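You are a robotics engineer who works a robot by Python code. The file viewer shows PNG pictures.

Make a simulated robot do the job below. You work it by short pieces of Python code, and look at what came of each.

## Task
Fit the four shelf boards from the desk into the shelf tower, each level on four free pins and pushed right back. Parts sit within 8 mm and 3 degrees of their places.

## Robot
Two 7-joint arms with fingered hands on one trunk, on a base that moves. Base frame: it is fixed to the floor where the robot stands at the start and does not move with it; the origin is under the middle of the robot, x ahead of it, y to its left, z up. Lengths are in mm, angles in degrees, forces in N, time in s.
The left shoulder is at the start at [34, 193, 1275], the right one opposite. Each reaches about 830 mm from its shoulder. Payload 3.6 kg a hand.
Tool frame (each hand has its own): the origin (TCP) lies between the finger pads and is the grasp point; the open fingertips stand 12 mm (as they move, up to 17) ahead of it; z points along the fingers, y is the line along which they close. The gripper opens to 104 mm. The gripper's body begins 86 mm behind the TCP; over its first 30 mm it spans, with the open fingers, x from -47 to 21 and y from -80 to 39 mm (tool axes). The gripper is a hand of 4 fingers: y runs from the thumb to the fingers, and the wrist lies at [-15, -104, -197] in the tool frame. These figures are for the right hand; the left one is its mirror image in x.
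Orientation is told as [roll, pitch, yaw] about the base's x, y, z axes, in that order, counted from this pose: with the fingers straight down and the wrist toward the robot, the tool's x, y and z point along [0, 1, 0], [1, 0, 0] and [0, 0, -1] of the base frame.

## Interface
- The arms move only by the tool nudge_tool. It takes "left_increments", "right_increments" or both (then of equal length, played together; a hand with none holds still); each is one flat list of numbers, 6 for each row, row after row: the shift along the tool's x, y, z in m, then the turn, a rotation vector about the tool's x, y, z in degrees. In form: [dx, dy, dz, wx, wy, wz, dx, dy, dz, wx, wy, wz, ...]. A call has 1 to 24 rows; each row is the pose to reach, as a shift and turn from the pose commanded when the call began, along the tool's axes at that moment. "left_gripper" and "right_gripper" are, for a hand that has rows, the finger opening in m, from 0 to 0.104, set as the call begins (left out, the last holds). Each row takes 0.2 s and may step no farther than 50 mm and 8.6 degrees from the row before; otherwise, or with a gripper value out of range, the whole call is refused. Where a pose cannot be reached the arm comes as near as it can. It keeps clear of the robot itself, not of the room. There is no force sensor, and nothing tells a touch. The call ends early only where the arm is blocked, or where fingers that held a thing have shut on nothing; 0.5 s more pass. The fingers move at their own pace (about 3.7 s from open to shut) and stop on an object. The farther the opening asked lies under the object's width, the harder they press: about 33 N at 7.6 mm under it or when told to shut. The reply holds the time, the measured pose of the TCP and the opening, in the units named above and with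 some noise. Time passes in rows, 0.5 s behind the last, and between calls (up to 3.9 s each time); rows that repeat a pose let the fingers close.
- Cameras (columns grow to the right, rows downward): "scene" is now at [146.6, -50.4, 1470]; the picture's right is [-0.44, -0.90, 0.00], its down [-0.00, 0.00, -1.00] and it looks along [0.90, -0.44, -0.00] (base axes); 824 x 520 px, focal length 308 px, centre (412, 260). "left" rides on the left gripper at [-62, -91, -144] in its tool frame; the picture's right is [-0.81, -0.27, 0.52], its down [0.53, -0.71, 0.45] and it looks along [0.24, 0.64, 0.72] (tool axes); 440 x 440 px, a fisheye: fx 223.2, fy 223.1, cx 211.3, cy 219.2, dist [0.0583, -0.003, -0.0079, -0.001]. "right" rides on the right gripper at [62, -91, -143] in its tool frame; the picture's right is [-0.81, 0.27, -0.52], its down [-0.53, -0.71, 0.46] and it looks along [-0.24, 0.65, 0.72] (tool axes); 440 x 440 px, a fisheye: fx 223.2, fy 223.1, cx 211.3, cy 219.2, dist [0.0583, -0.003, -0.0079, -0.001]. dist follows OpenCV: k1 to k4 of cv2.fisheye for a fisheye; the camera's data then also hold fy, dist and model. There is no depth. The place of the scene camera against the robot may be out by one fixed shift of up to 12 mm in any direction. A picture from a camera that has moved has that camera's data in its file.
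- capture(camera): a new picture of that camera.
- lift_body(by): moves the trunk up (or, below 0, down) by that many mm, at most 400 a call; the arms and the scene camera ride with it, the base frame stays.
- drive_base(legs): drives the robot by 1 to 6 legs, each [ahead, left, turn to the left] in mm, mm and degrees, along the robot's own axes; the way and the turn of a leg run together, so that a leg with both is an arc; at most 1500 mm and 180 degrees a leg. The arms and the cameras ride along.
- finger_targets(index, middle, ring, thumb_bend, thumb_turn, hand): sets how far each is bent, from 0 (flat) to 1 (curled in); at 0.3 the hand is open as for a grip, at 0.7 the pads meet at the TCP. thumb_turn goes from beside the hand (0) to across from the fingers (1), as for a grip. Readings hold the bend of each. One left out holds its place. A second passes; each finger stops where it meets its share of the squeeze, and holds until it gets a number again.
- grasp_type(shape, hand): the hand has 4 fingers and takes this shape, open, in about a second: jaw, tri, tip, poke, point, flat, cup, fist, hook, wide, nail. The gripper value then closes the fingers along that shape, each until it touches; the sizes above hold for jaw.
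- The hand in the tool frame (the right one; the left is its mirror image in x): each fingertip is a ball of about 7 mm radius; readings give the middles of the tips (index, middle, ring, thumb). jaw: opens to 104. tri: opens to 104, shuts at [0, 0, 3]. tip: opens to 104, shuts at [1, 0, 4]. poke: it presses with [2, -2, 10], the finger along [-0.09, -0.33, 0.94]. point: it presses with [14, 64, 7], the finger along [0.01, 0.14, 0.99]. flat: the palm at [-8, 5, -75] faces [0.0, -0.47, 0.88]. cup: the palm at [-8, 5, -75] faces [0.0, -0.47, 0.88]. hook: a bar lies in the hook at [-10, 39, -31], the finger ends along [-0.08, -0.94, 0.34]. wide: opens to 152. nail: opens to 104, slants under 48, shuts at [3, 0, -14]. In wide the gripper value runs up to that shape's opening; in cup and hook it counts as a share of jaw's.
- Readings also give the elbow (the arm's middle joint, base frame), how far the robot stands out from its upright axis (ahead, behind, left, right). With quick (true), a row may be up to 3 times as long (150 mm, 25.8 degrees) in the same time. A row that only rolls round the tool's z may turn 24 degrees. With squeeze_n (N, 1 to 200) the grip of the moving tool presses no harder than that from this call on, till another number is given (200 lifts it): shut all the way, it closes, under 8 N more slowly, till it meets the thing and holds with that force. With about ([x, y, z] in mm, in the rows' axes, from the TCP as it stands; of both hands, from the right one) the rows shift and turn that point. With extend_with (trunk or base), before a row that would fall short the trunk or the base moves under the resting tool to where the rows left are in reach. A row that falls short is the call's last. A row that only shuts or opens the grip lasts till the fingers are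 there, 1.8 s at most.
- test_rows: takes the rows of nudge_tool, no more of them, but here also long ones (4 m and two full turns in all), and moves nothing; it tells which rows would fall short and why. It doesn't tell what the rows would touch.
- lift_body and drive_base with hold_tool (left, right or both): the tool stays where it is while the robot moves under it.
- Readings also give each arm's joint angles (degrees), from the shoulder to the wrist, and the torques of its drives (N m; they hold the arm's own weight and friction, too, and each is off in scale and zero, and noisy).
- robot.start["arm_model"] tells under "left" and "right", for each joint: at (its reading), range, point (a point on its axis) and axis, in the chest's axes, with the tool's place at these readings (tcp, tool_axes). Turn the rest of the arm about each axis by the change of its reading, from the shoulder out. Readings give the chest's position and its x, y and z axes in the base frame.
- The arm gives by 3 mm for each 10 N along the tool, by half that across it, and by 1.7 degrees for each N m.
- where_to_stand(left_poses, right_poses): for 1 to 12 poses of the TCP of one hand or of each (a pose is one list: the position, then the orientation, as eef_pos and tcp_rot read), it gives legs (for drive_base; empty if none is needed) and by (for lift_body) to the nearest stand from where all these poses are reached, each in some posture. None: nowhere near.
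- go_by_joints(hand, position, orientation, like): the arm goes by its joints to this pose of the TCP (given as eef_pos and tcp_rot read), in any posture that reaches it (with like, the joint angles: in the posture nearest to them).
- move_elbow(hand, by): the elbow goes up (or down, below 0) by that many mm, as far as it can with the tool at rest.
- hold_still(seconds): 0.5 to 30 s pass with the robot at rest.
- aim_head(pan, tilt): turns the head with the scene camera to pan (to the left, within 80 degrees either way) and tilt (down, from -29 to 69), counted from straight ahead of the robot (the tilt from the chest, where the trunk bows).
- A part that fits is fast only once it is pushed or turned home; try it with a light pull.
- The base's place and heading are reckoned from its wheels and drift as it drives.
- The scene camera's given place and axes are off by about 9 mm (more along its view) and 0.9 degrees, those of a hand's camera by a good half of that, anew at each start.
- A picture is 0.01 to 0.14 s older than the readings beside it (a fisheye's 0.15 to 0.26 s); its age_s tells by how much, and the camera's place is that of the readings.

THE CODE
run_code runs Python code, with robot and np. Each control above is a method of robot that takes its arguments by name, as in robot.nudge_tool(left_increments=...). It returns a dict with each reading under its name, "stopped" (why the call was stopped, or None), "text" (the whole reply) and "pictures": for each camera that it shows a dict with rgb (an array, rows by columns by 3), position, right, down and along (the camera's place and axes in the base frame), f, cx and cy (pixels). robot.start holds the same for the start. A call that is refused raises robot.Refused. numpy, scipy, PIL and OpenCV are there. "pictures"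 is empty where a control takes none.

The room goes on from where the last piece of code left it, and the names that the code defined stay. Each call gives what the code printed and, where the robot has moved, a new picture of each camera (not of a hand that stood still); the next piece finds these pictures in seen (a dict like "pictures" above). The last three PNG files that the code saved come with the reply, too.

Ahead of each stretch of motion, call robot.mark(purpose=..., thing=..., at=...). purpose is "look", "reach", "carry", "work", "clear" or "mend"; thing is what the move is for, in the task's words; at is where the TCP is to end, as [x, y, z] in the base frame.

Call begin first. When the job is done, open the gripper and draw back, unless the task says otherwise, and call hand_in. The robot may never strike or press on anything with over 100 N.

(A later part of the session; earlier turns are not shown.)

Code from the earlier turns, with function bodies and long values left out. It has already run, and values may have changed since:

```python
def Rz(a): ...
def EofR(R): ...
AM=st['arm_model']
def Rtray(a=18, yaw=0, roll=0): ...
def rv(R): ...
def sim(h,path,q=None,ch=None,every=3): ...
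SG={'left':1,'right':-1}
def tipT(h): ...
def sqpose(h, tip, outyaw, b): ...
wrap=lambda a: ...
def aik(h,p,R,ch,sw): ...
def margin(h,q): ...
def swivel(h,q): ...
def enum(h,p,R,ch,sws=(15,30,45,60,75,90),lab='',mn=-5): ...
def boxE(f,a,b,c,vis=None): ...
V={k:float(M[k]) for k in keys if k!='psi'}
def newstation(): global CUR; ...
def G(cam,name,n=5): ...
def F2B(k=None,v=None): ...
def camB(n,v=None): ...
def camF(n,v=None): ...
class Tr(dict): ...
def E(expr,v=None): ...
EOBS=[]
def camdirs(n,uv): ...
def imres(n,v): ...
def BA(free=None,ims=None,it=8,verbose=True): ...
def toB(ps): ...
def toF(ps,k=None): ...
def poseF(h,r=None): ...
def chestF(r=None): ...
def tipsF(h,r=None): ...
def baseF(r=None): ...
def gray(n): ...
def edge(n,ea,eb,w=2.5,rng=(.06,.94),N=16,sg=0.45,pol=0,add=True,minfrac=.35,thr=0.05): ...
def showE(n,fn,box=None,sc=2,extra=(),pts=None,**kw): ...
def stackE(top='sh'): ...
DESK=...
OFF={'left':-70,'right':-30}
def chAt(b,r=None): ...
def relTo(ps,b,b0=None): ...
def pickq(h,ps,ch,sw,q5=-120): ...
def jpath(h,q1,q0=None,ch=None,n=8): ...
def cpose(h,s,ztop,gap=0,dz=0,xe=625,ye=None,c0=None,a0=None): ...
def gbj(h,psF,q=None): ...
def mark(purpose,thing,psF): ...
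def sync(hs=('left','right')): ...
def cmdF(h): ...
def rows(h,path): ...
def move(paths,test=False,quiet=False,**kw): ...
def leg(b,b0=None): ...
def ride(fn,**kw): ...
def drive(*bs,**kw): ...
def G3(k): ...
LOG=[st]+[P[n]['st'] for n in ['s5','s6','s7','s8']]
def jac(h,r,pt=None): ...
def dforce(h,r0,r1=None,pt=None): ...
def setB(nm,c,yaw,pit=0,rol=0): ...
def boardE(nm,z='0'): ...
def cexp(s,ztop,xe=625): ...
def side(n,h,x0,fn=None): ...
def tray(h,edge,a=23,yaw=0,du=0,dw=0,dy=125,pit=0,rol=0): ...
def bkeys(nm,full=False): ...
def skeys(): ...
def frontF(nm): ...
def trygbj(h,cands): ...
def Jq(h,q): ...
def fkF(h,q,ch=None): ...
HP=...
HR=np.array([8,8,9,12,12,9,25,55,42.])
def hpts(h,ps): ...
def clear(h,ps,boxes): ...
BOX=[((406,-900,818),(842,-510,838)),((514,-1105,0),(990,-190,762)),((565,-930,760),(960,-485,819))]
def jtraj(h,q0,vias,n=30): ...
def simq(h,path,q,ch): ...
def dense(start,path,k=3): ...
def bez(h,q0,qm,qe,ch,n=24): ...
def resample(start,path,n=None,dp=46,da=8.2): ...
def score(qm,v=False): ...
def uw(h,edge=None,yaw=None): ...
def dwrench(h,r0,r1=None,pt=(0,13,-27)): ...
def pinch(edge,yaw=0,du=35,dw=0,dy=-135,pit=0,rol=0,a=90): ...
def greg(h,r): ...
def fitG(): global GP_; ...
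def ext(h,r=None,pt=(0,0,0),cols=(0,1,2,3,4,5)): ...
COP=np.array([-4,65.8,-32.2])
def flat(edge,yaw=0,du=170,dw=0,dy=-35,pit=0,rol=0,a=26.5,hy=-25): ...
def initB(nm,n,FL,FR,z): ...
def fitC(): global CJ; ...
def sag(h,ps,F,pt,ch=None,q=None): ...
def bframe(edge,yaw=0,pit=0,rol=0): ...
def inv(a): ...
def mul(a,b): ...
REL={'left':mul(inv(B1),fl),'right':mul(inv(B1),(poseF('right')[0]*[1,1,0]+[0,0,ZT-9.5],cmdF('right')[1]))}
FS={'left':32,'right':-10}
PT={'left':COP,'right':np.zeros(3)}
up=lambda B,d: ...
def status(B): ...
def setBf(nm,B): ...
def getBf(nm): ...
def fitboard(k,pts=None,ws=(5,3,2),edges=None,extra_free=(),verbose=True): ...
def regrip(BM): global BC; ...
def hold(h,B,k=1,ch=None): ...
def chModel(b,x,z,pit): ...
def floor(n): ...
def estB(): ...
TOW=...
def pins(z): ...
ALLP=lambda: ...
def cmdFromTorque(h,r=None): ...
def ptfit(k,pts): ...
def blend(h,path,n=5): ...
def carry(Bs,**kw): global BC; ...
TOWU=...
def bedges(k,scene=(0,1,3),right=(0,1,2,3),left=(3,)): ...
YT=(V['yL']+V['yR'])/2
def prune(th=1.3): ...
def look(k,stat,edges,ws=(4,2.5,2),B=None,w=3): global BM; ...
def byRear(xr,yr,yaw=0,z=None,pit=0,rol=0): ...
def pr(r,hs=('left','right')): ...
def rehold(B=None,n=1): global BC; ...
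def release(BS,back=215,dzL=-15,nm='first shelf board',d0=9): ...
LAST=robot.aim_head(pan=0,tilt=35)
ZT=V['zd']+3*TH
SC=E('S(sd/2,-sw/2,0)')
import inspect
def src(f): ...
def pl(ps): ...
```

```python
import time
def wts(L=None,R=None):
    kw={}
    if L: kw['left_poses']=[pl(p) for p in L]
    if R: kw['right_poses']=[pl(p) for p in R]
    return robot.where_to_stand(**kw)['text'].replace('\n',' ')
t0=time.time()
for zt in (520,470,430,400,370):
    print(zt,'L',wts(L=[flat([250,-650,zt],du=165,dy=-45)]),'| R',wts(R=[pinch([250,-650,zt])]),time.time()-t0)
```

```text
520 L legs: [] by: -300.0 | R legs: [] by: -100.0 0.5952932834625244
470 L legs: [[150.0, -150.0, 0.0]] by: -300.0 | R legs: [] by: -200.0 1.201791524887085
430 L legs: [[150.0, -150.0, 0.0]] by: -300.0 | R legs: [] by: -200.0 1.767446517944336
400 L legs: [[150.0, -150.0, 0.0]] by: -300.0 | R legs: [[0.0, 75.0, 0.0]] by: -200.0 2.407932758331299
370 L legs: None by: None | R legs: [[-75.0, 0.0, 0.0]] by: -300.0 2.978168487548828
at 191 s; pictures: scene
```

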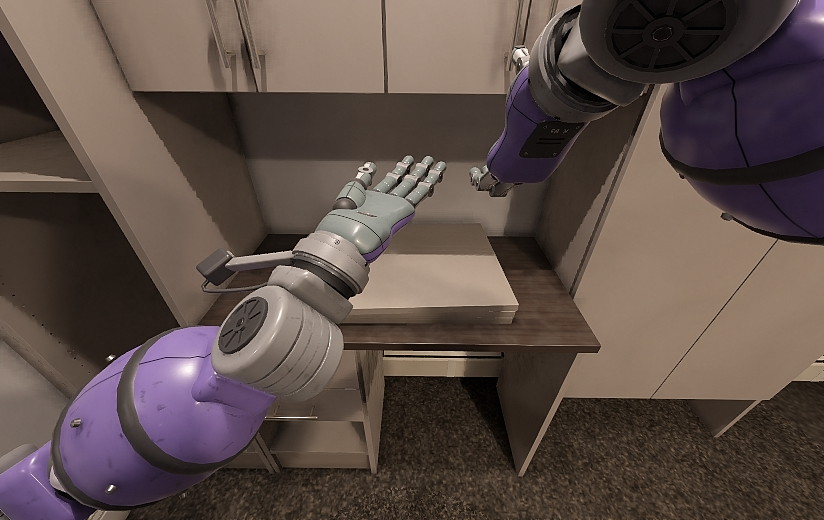

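```python
def tr(h,ps):
    return robot.test_rows(**{h+'_increments':rows(h,[ps])})['text'].replace('\n',' ')
b=baseF()
for dx,dyb,zt in ((300,100,392),(400,100,392),(450,100,392),(500,100,392),(550,100,392),(600,100,392),(400,30,392),(400,100,360)):
    print(dx,dyb,zt,tr('left',flat([b[0]+dx,b[1]+dyb,zt],du=165,dy=-45)))
```

```text
300 100 392 left hand would fall short: row 1 (row 1: the arm is stretched; short by 311.0 mm and 1.0 degrees; the last pose is in reach with the trunk moved by -350.0 mm; with extend_with the robot looks for a place from which the rows are in reach) left fingertips at the last pose, as now bent (base frame): [[386.0, -629.0, 366.0], [388.0, -654.0, 367.0], [369.0, -670.0, 366.0], [356.0, -584.0, 363.0]]
400 100 392 left hand would fall short: row 1 (row 1: the arm is stretched; short by 337.0 mm and 1.0 degrees; the last pose is in reach with the trunk moved by -350.0 mm; with extend_with the robot looks for a place from which the rows are in reach) left fingertips at the last pose, as now bent (base frame): [[486.0, -626.0, 366.0], [487.0, -651.0, 367.0], [469.0, -667.0, 366.0], [456.0, -582.0, 363.0]]
450 100 392 left hand would fall short: row 1 (row 1: the arm is stretched; short by 354.0 mm and 1.0 degrees; the last pose is in reach with the trunk moved by -350.0 mm; with extend_with the robot looks for a place from which the rows are in reach) left fingertips at the last pose, as now bent (base frame): [[535.0, -625.0, 366.0], [537.0, -649.0, 367.0], [519.0, -666.0, 367.0], [506.0, -580.0, 363.0]]
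500 100 392 left hand would fall short: row 1 (row 1: the arm is stretched; short by 374.0 mm and 1.0 degrees; the last pose is in reach with the trunk moved by -350.0 mm; with extend_with the robot looks for a place from which the rows are in reach) left fingertips at the last pose, as now bent (base frame): [[586.0, -623.0, 366.0], [587.0, -648.0, 367.0], [569.0, -664.0, 367.0], [556.0, -579.0, 364.0]]
550 100 392 left hand would fall short: row 1 (row 1: the arm is stretched; short by 395.0 mm and 1.0 degrees; no clear posture reaches the last pose from here; with extend_with the robot looks for a place from which the rows are in reach) left fingertips at the last pose, as now bent (base frame): [[635.0, -622.0, 366.0], [637.0, -647.0, 367.0], [619.0, -663.0, 367.0], [606.0, -577.0, 364.0]]
600 100 392 left hand would fall short: row 1 (row 1: the arm is stretched; short by 418.0 mm and 1.0 degrees; no clear posture reaches the last pose from here; with extend_with the robot looks for a place from which the rows are in reach) left fingertips at the last pose, as now bent (base frame): [[685.0, -620.0, 366.0], [687.0, -645.0, 367.0], [669.0, -661.0, 367.0], [656.0, -576.0, 364.0]]
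400 30 392 left hand would fall short: row 1 (row 1: the arm is stretched; short by 345.0 mm and 1.0 degrees; the last pose is in reach with the trunk moved by -350.0 mm; with extend_with the robot looks for a place from which the rows are in reach) left fingertips at the last pose, as now bent (base frame): [[488.0, -696.0, 366.0], [489.0, -721.0, 367.0], [471.0, -737.0, 367.0], [458.0, -652.0, 364.0]]
400 100 360 left hand would fall short: row 1 (row 1: the arm is stretched; short by 370.0 mm and 1.0 degrees; the last pose is in reach with the trunk moved by -350.0 mm; with extend_with the robot looks for a place from which the rows are in reach) left fingertips at the last pose, as now bent (base frame): [[486.0, -626.0, 334.0], [488.0, -651.0, 335.0], [469.0, -667.0, 334.0], [456.0, -582.0, 331.0]]
at 191 s; pictures: scene
```

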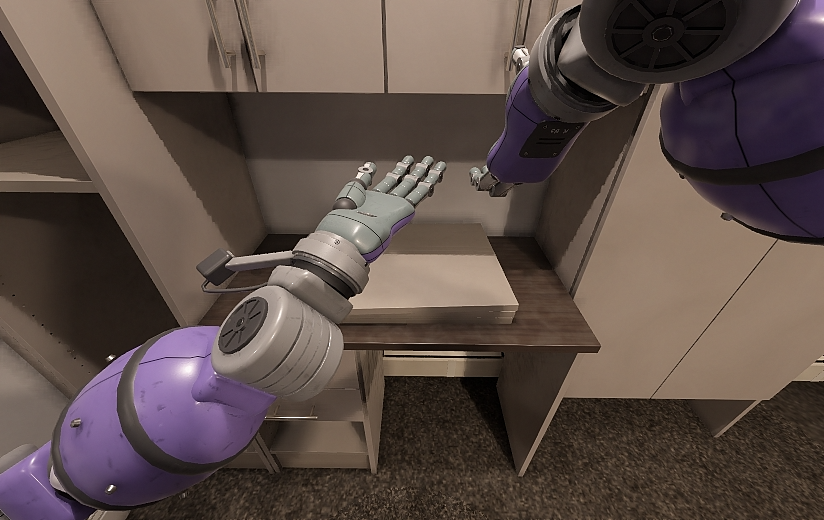

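```python
C0=np.array([V['b41x'],V['b41y'],ZT]); A0=V['b41yaw']+90; print(C0,A0)
BD=(135,SC[1]+30,0)
T={h:relTo(cpose(h,0,ZT,gap=20,dz=25,c0=C0,a0=A0),BD) for h in SG}
ch=chestF(); Q={'left':pickq('left',T['left'],ch,78),'right':pickq('right',T['right'],ch,78,q5=70)}
for h in SG:
    print(h,Q[h].round(0),T[h][0].round(0)); jpath(h,Q[h])
chD=chAt(BD)
for h in SG:
    qe=sim(h,[cpose(h,s,ZT,gap=-19+4*s,dz=3,xe=615,ye=SC[1]+15,c0=C0,a0=A0) for s in np.linspace(0,1,21)],q=Q[h],ch=chD,every=4)
print([x for x in dir(robot) if not x.startswith('_')])
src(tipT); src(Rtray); print(HP,HR)
```

```text
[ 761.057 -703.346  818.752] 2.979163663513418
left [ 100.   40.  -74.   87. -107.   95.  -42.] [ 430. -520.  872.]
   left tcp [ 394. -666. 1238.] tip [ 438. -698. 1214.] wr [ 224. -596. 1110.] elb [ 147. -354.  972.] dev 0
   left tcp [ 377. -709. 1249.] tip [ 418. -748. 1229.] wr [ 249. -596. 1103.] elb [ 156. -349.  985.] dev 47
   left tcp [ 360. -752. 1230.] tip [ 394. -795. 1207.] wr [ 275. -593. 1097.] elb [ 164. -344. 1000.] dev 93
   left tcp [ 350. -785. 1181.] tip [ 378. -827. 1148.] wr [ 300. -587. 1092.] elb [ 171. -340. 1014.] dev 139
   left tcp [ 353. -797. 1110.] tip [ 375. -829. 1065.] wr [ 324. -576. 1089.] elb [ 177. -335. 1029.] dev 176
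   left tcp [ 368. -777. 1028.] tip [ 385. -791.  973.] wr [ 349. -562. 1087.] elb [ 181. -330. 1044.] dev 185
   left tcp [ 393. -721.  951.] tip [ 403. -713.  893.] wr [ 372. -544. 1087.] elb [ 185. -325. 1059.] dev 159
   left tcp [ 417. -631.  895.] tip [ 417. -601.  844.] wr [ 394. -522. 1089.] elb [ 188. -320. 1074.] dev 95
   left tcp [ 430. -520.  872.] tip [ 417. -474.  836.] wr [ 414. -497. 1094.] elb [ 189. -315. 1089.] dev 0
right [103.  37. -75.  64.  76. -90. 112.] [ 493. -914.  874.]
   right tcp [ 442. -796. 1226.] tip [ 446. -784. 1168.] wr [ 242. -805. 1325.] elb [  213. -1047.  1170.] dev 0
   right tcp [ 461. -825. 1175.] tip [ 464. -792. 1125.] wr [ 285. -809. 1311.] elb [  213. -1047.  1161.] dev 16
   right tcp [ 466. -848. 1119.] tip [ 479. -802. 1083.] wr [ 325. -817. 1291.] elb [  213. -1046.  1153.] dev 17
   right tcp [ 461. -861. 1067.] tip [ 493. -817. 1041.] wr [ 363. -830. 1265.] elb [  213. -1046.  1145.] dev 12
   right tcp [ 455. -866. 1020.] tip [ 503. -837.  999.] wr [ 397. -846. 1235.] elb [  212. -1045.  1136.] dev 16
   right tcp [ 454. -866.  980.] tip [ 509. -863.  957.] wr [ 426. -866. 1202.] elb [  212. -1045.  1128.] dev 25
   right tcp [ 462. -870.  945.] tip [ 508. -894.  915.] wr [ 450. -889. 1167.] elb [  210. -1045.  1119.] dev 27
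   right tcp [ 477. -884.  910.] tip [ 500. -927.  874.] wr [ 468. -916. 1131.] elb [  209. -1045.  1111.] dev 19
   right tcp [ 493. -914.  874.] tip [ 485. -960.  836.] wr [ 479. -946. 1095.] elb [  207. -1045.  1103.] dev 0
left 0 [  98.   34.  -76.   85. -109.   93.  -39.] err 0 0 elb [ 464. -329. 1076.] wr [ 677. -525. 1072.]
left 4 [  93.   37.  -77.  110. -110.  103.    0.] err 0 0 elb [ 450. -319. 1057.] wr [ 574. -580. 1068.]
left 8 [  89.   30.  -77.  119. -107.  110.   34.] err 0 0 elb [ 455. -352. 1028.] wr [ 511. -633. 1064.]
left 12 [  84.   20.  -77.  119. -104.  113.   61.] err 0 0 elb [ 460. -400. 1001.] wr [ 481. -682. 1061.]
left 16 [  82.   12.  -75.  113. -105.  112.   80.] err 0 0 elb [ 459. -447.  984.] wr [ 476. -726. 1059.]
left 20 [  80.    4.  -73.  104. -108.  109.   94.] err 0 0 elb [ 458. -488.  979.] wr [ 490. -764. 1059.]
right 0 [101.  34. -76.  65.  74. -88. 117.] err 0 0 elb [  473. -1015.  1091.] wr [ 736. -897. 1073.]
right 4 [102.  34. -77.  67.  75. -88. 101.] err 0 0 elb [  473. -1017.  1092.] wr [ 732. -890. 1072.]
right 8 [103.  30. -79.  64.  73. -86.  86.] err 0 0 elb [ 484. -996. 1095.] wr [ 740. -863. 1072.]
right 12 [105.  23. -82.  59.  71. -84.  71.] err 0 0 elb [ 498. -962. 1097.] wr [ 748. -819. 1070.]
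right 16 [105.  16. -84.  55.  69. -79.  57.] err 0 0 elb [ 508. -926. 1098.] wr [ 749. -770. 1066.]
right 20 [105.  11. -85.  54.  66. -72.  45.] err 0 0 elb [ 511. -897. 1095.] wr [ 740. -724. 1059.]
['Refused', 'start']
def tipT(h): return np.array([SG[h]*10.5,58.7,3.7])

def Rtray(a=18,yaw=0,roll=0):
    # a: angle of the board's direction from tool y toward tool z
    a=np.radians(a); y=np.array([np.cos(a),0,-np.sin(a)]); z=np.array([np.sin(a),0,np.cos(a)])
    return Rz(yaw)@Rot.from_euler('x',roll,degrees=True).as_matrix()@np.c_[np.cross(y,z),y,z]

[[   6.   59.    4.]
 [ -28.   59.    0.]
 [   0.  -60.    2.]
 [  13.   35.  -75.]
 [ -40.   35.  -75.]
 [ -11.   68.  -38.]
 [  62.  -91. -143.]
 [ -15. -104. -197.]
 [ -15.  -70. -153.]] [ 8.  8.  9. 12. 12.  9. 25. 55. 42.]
at 191 s; pictures: none, as the robot has not moved
```

```python
NM='second shelf board'
mark('reach',NM,cpose('right',0,ZT,gap=0,dz=3,c0=C0,a0=A0))
ok=trygbj('right',[('alt',T['right'],Q['right']),('std',T['right'],pickq('right',T['right'],ch,78))])
if ok:
    mark('reach',NM,cpose('left',0,ZT,gap=0,dz=3,c0=C0,a0=A0))
    r=robot.grasp_type(shape='jaw',hand='left'); pr(r,['left'])
    ok=trygbj('left',[('std',T['left'],Q['left'])])
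sync(); print(ok,[ (h,tipsF(h).round(0).tolist()) for h in SG])
```

```text
right [513.5, -896.0, 873.3] [0.1, 36.0, -85.0] w 103.0 jaw [0.31, 0.3, 0.3, 0.3, 0.97] [[6.1, 56.6, 2.7], [-11.1, 59.7, 3.4], [-28.9, 59.9, 0.1], [-0.2, -60.6, 1.8]]
   q [101.0, 36.3, -70.4, 63.4, 72.5, -92.1, 111.7] tau [18.32, 1.94, 5.88, 1.45, -0.16, 0.06, 0.01] elb [233.3, -1032.4, 1092.7]
t 195.8 trunk [-397.0, 139.0] base [-110.4, -687.9, 1.9] chest [-57.0, -685.8, 1174.9] [0.8791, 0.0326, -0.4756] out [696.0, 260.0, 406.0, 427.0]
OK alt
left [408.0, -650.6, 1237.7] [-178.3, 27.2, -23.4] w 98.9 jaw [0.28, 0.28, 0.28, 0.34, 0.92] [[-6.2, 60.4, 1.9], [10.9, 62.5, 3.9], [28.4, 61.7, -1.5], [-8.1, -53.2, 4.1]]
   q [71.0, 30.7, -50.8, 130.9, -33.7, -45.1, -110.9] tau [13.46, 0.94, 3.49, 3.36, -0.71, 0.44, -0.16] elb [150.1, -344.4, 970.6]
t 196.7 trunk [-397.0, 139.0] base [-110.4, -687.9, 1.9] chest [-57.0, -685.9, 1174.9] [0.8791, 0.0326, -0.4756] out [696.0, 260.0, 406.0, 427.0]
left [439.9, -503.6, 871.8] [-0.2, 33.9, 94.7] w 97.5 jaw [0.31, 0.3, 0.3, 0.34, 0.97] [[-6.0, 57.8, 3.0], [11.6, 58.8, 3.5], [28.4, 59.3, -0.3], [-0.7, -58.7, 0.0]]
   q [99.6, 39.9, -74.1, 87.1, -106.8, 94.9, -42.5] tau [17.66, 1.55, 4.68, 1.94, -0.18, -0.03, -0.07] elb [191.4, -306.8, 1085.8]
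t 200.3 trunk [-397.0, 139.0] base [-110.4, -687.9, 1.9] chest [-57.4, -686.8, 1172.9] [0.8785, 0.0326, -0.4766] out [696.0, 260.0, 445.0, 427.0]
OK std
True [('left', [[434.0, -473.0, 837.0], [416.0, -473.0, 836.0], [399.0, -472.0, 839.0], [434.0, -568.0, 905.0]]), ('right', [[501.0, -958.0, 838.0], [484.0, -961.0, 836.0], [466.0, -964.0, 838.0], [489.0, -864.0, 908.0]])]
at 200 s; pictures: scene, right, left
```

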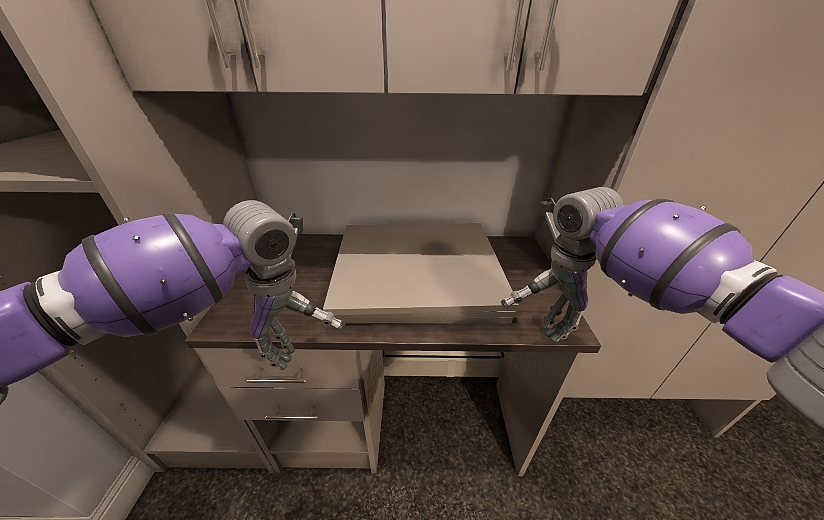

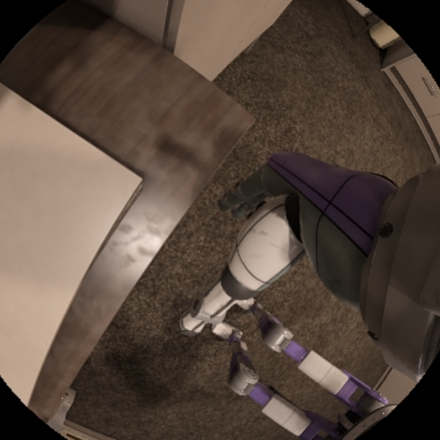

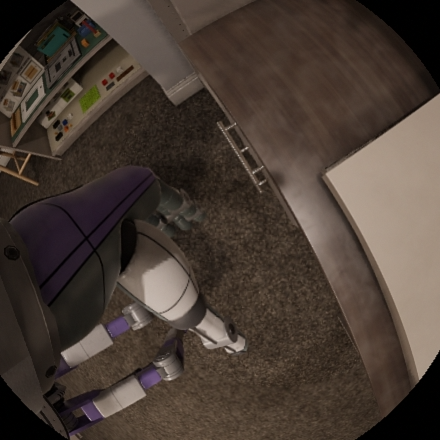

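```python
def lookDesk(k,prev,w=3,cams='s',stat=None):
    G3(k); nm=f'b{k}'
    if isinstance(prev,str): setB(nm,[V[prev+c] for c in 'xyz'],V[prev+'yaw'])
    else: setB(nm,*prev)
    for ww in (w,1.5):
        EOBS[:]=[o for o in EOBS if o[0]!=f's{k}']; o=[edge(f's{k}',a,b,w=ww) for a,b in (stat or DESK)]
        BA(free=skeys(),ims=[f's{k}'],verbose=ww==1.5)
    print(o)
    for ww in (w,1.5):
        EOBS[:]=[o for o in EOBS if f"'{nm}'" not in o[1]]
        o=[edge(f'{c}{k}',a,b,w=ww,N=24,minfrac=.25) for c in cams for a,b in boardE(nm)]; BA(free=bkeys(nm),ims=[f'{c}{k}' for c in cams],verbose=ww==1.5)
    print(o,'base',baseF(),'front',frontF(nm).round(1)); return np.array([V[nm+c] for c in 'xyz']),V[nm+'yaw']
c,yw=lookDesk(42,'b41',cams='slr')
drive(BD); sync()
c,yw=lookDesk(43,'b42',cams='slr'); LOG.append(LAST)
showE('s43','a.png',sc=2,extra=DESK+boardE('b43'))
```

```text
a10=1.66±0.1 tx10=-4.77±1.7 ty10=3.67±1.8
rms {'s42': 0.3}
[(15, 0.06), (11, -0.18), (16, 0.02), (13, -0.15), (12, -0.08), (7, 0.05), (16, -0.02)]
b42x=760.24±0.4 b42y=-705.01±0.4 b42yaw=-87.03±0.1
rms {'s42': 0.32, 'l42': 0.13, 'r42': 0.2}
[(24, 0.08), (15, -0.54), (24, -0.02), (21, 0.16), (10, -0.08), None, (14, -0.01), None, None, None, (18, 0.1), (13, -0.01)] base [-125.646 -688.219    0.238] front [ 749.  -487.7  818.8]
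legs [[260.7, 13.3, -0.24]]
left [701.3, -482.5, 871.1] [-0.2, 33.9, 94.7] w 97.5 jaw [0.31, 0.3, 0.3, 0.34, 0.97] [[-6.0, 57.8, 3.0], [11.6, 58.8, 3.5], [28.4, 59.3, -0.3], [-0.7, -58.7, 0.0]]
   q [99.5, 39.9, -74.1, 87.2, -106.8, 94.8, -42.4] tau [17.67, 2.08, 4.64, 1.3, -0.16, 0.02, -0.11] elb [451.1, -285.0, 1089.8]
right [775.6, -874.2, 873.5] [0.1, 35.9, -84.9] w 103.0 jaw [0.31, 0.3, 0.3, 0.3, 0.97] [[6.1, 56.6, 2.7], [-11.1, 59.7, 3.4], [-28.9, 59.9, 0.1], [-0.2, -60.6, 1.8]]
   q [101.1, 36.6, -70.3, 63.9, 72.5, -92.2, 111.8] tau [18.46, 1.72, 5.92, 0.86, -0.05, -0.04, -0.04] elb [491.8, -1012.8, 1094.1]
t 208.9 trunk [-397.0, 139.0] base [154.8, -669.6, 2.4] chest [204.7, -665.2, 1174.6] [0.8782, 0.0334, -0.4771] out [696.0, 260.0, 445.0, 428.0]
a11=1.84±0.1 tx11=-5.34±1.3 ty11=0.56±1.5
rms {'s43': 0.43}
[(16, -0.02), (9, -0.15), (7, -0.79), (16, 0.08), (13, -0.14), (16, -0.2), (15, 0.19)]
b43x=759.00±0.4 b43y=-704.76±0.3 b43yaw=-87.21±0.1
rms {'s43': 0.33, 'l43': 0.23, 'r43': 0.23}
[(24, -0.05), (22, -0.29), (24, 0.02), (22, 0.09), (18, -0.15), None, (14, 0.08), None, None, None, (16, 0.06), (14, 0.15)] base [ 138.527 -674.959    0.559] front [ 748.4 -487.5  818.8]
at 213 s; pictures: scene, right, left, a.png
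```

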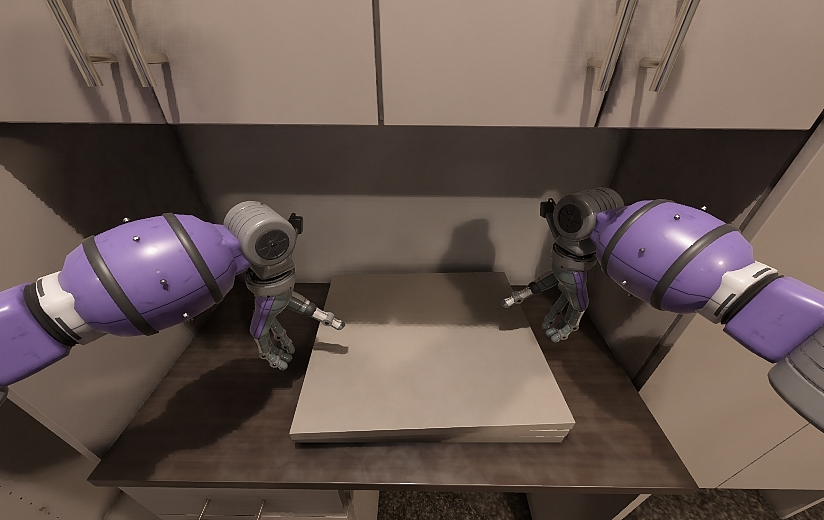

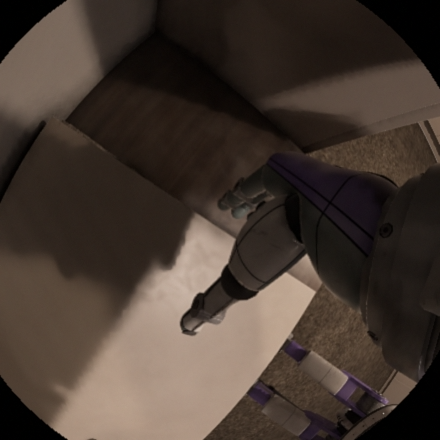

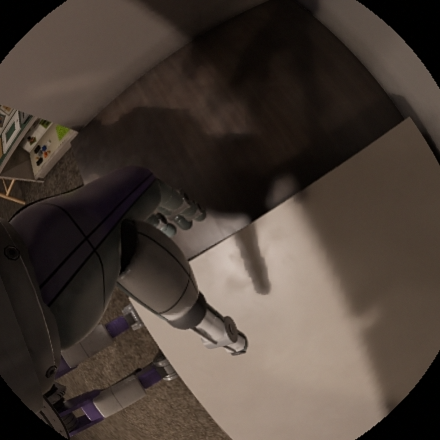

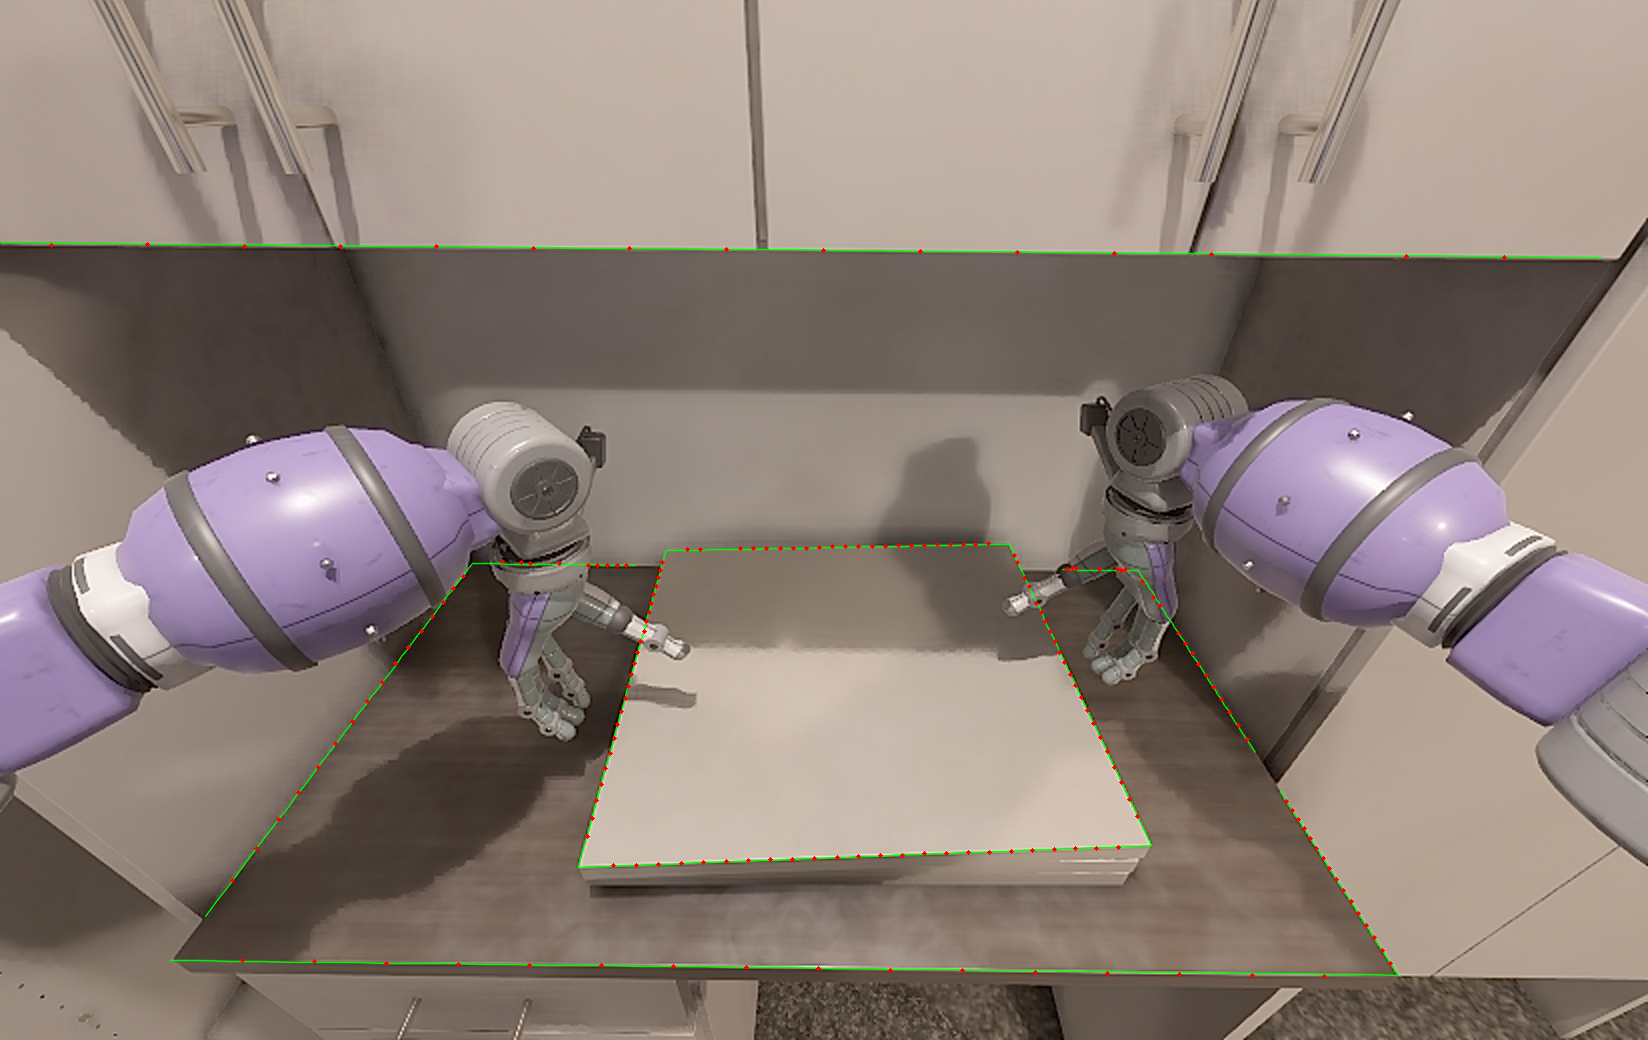

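```python
C0=c.copy(); A0=yw+90; KW=dict(xe=615,ye=SC[1]+20,c0=C0,a0=A0)
R_a=LAST
paths={h:[cpose(h,0,ZT,gap=g,dz=d,**KW) for g,d in ((14,12),(8,2),(2,0),(-5,0.5),(-12,1.5),(-19,3))] for h in SG}
r=move(paths)
for h in SG: print(h,'F',dforce(h,R_a,pt=tipT(h)),((tipsF(h)-C0)@Rz(A0)).round(1).tolist())
turn={h:[cpose(h,s,ZT,gap=-19+4*s,dz=3,**KW) for s in [0.02,0.05]+list(np.linspace(0.1,0.95,18))+[0.985,1]] for h in SG}
move(turn,test=True)
```

```text
left [704.9, -517.6, 850.4] [0.2, 32.7, 95.1] w 98.9 jaw [0.26, 0.26, 0.27, 0.26, 0.97] [[-6.3, 64.2, 0.5], [11.0, 64.7, 1.9], [27.2, 63.3, -1.5], [-0.7, -58.7, 0.0]]
   q [98.3, 34.2, -75.9, 84.9, -109.3, 94.4, -38.8] tau [20.06, -9.26, 6.38, 6.12, 1.83, -3.63, -0.31] elb [467.8, -311.0, 1076.2]
right [769.7, -848.9, 850.9] [0.0, 34.6, -85.7] w 102.0 jaw [0.26, 0.26, 0.27, 0.27, 0.97] [[6.1, 64.1, 0.1], [-10.8, 65.8, 2.1], [-28.0, 64.1, -0.6], [-0.2, -60.6, 1.8]]
   q [98.6, 34.3, -70.8, 65.8, 69.8, -91.3, 116.6] tau [19.28, -7.48, 7.56, 5.82, 3.2, 1.64, -0.12] elb [494.3, -1001.1, 1080.6]
t 216.5 trunk [-397.0, 139.0] base [155.2, -669.6, 2.4] chest [204.7, -665.2, 1174.6] [0.8783, 0.0334, -0.4769] out [691.0, 260.0, 418.0, 419.0]
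EXTRA {"left joints allow a turn about the tool's z of": [110.0, -80.0], "right joints allow a turn about the tool's z of": [30.0, -160.0]}
   lag left [1.4 8.2 0.3] [1.3 0.2 0.4]
   lag right [ 0.  -8.2 -0.8] [-1.4 -0.1 -0.3]
left F [  3.4 -16.3  -0.4] [[-51.8, 220.8, -3.5], [-69.1, 220.4, -4.9], [-85.3, 221.0, -1.2], [-56.6, 117.7, 63.4]]
right F [-0.5 14.5  1.3] [[-14.1, -221.1, -4.3], [-31.0, -221.3, -6.9], [-48.2, -221.3, -3.8], [-19.8, -117.5, 65.1]]
every row is in reach
left fingertips at the last pose, as now bent (base frame): [[418.0, -724.0, 816.0], [418.0, -741.0, 815.0], [420.0, -757.0, 818.0], [535.0, -726.0, 858.0]]
right fingertips at the last pose, as now bent (base frame): [[847.0, -670.0, 816.0], [849.0, -687.0, 813.0], [849.0, -704.0, 817.0], [730.0, -680.0, 857.0]]
at 216 s; pictures: scene, right, left
```

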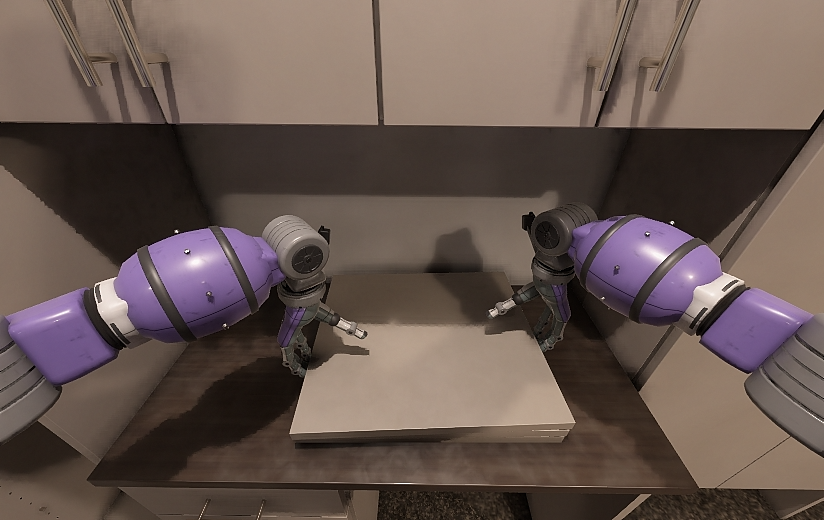

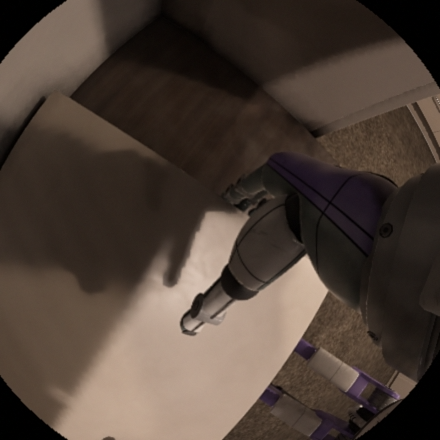

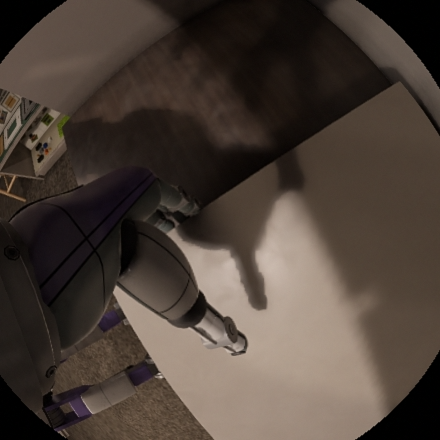

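```python
SS=[0.02,0.05]+list(np.linspace(0.1,0.95,18))+[0.985,1]
turn={h:[cpose(h,s,ZT,gap=-20+4*s,dz=3-1.3*s,**KW) for s in SS] for h in SG}
mark('carry',NM,turn['right'][-1])
r=move(turn)
c,yw=lookDesk(44,([KW['xe'],KW['ye'],ZT],0),w=4,cams='slr')
for h in SG: print(h,'F',ext(h,pt=tipT(h)),((tipsF(h)-c)@Rz(yw)).round(1).tolist())
showE('s44','a.png',sc=2,extra=DESK+boardE('b44'))
```

```text
left [465.7, -729.7, 836.3] [-0.3, 18.1, -178.8] w 98.0 jaw [0.29, 0.3, 0.3, 0.34, 0.97] [[-5.4, 58.8, 1.5], [10.6, 59.8, 4.5], [28.0, 58.7, 1.5], [-0.7, -58.7, 0.0]]
   q [93.2, 6.3, -86.1, 105.2, -95.2, 95.3, 97.6] tau [28.27, 5.47, 8.97, -6.45, -5.6, 1.22, -0.61] elb [497.8, -458.9, 1030.3]
right [797.6, -681.1, 838.4] [0.0, 18.6, 1.7] w 98.9 jaw [0.3, 0.3, 0.31, 0.33, 0.97] [[6.2, 59.2, 2.8], [-11.3, 59.8, 3.9], [-28.3, 59.1, 0.6], [-0.2, -60.6, 1.8]]
   q [103.4, 10.3, -80.9, 52.2, 61.6, -72.2, 44.2] tau [12.21, -5.07, 3.25, 6.04, 4.29, -5.56, -0.27] elb [531.0, -873.3, 1089.1]
t 221.4 trunk [-397.0, 139.0] base [155.2, -669.6, 2.4] chest [205.1, -665.1, 1174.7] [0.8782, 0.0334, -0.4771] out [729.0, 260.0, 260.0, 292.0]
EXTRA {"left joints allow a turn about the tool's z of": [20.0, -100.0], "right joints allow a turn about the tool's z of": [20.0, -50.0]}
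   lag left [-13.   -1.1  -0.2] [ 0.3  1.9 -0.5]
   lag right [11.  -3.2  1.9] [-0.  -1.4 -0.1]
a11=1.61±0.1 tx11=-4.16±1.3 ty11=3.05±1.5
rms {'s44': 0.72}
[(8, -1.22), (16, -0.06), (7, 1.16), (13, 0.2), (7, 0.44), (10, -0.4), (16, 0.05)]
b44x=616.41±0.4 b44y=-685.32±0.4 b44yaw=-0.10±0.1
rms {'s44': 0.64, 'l44': 0.27, 'r44': 0.25}
[None, (15, -0.58), (11, 0.23), (22, -0.2), (17, 0.13), None, (10, 0.05), None, None, None, (8, 0.23), (17, -0.09)] base [ 140.39  -676.866    0.79 ] front [ 398.9 -684.9  818.8]
left F [38.2  -5.1   0.19  1.44  2.99 -0.96] [[-222.6, -54.9, -2.1], [-222.7, -70.9, -5.4], [-222.7, -88.3, -2.3], [-111.4, -60.2, 35.8]]
right F [-39.93  -2.59   7.35  -0.09  -1.44   0.13] [[221.0, -14.4, -1.9], [221.3, -31.9, -3.1], [221.8, -48.9, 0.2], [107.8, -21.2, 37.3]]
at 221 s; pictures: scene, right, left, a.png
```

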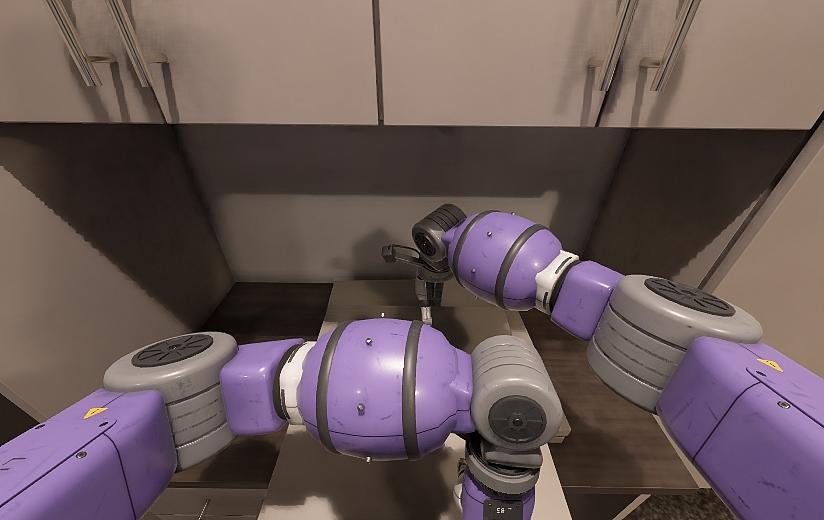

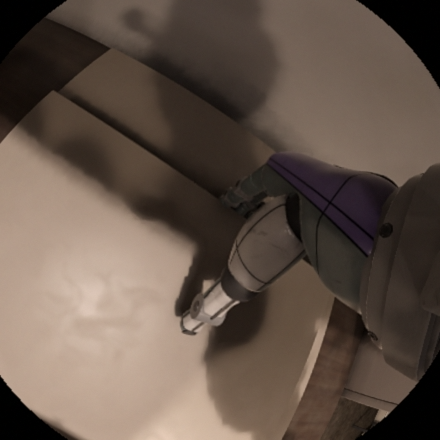

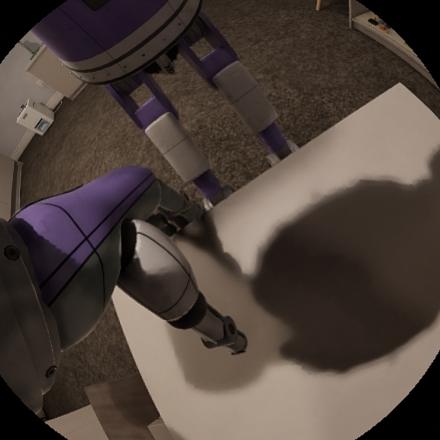

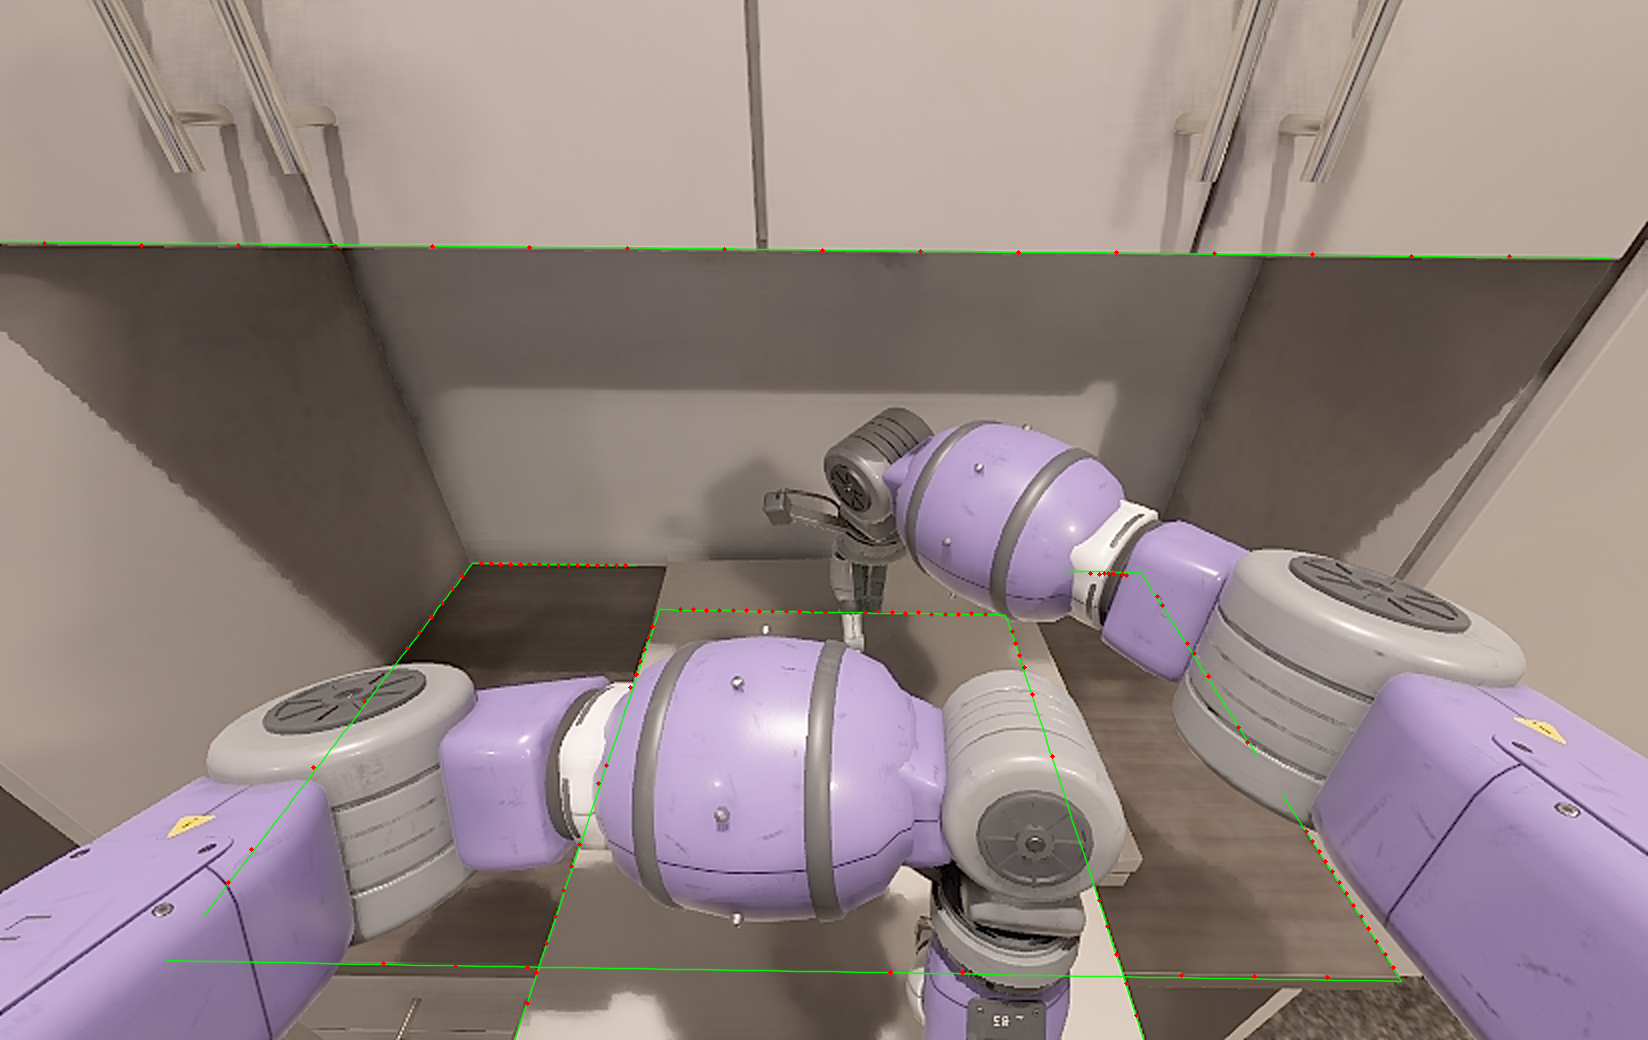

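```python
EOBS[:]=[o for o in EOBS if o[0][1:]!='44']
BA(free=skeys(),ims=['s43'])
rel={h:[cpose(h,1,ZT,gap=g,dz=d,**KW) for g,d in ((-9,1),(-2,0),(6,1),(12,12),(15,35),(15,55))] for h in SG}
mark('clear',NM,rel['right'][-1])
r=move(rel)
print([(h,tipsF(h).round(0).tolist()) for h in SG]); G3(45)
showE('l45','a.png',sc=2,extra=boardE('b44'))
```

```text
a11=1.84±0.1 tx11=-5.28±1.2 ty11=0.61±1.3
rms {'s43': 0.33}
left [449.0, -728.8, 891.5] [0.0, 20.1, -178.1] w 97.2 jaw [0.32, 0.3, 0.3, 0.34, 0.97] [[-5.8, 54.0, 4.7], [10.6, 59.8, 4.5], [27.8, 59.8, -0.4], [-0.7, -58.7, 0.0]]
   q [100.7, 5.8, -84.6, 112.6, -88.7, 95.3, 106.5] tau [13.76, -2.32, 4.42, 1.14, 0.15, -0.11, -0.11] elb [515.2, -459.7, 1070.5]
right [819.2, -677.0, 890.2] [-0.1, 20.0, 1.7] w 98.4 jaw [0.31, 0.3, 0.3, 0.33, 0.97] [[7.0, 57.3, 2.7], [-11.3, 59.8, 3.9], [-26.9, 59.5, -0.4], [-0.2, -60.6, 1.8]]
   q [109.1, 3.9, -77.4, 38.7, 65.0, -76.0, 35.4] tau [20.94, -0.87, 4.24, 0.85, -0.11, 0.37, -0.01] elb [536.9, -838.5, 1117.5]
t 223.2 trunk [-397.0, 139.0] base [155.2, -669.6, 2.4] chest [204.5, -665.1, 1174.5] [0.8784, 0.0334, -0.4768] out [752.0, 260.0, 260.0, 260.0]
EXTRA {"left joints allow a turn about the tool's z of": [10.0, -90.0], "right joints allow a turn about the tool's z of": [10.0, -30.0]}
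   lag left [1.3 0.2 1.7] [ 0.  -0.1  0.1]
   lag right [1.6 0.1 0.4] [-0.1  0.  -0.1]
[('left', [[381.0, -738.0, 869.0], [376.0, -754.0, 867.0], [374.0, -771.0, 871.0], [486.0, -743.0, 912.0]]), ('right', [[855.0, -697.0, 868.0], [857.0, -715.0, 866.0], [858.0, -731.0, 870.0], [745.0, -704.0, 909.0]])]
at 227 s; pictures: scene, right, left, a.png
```

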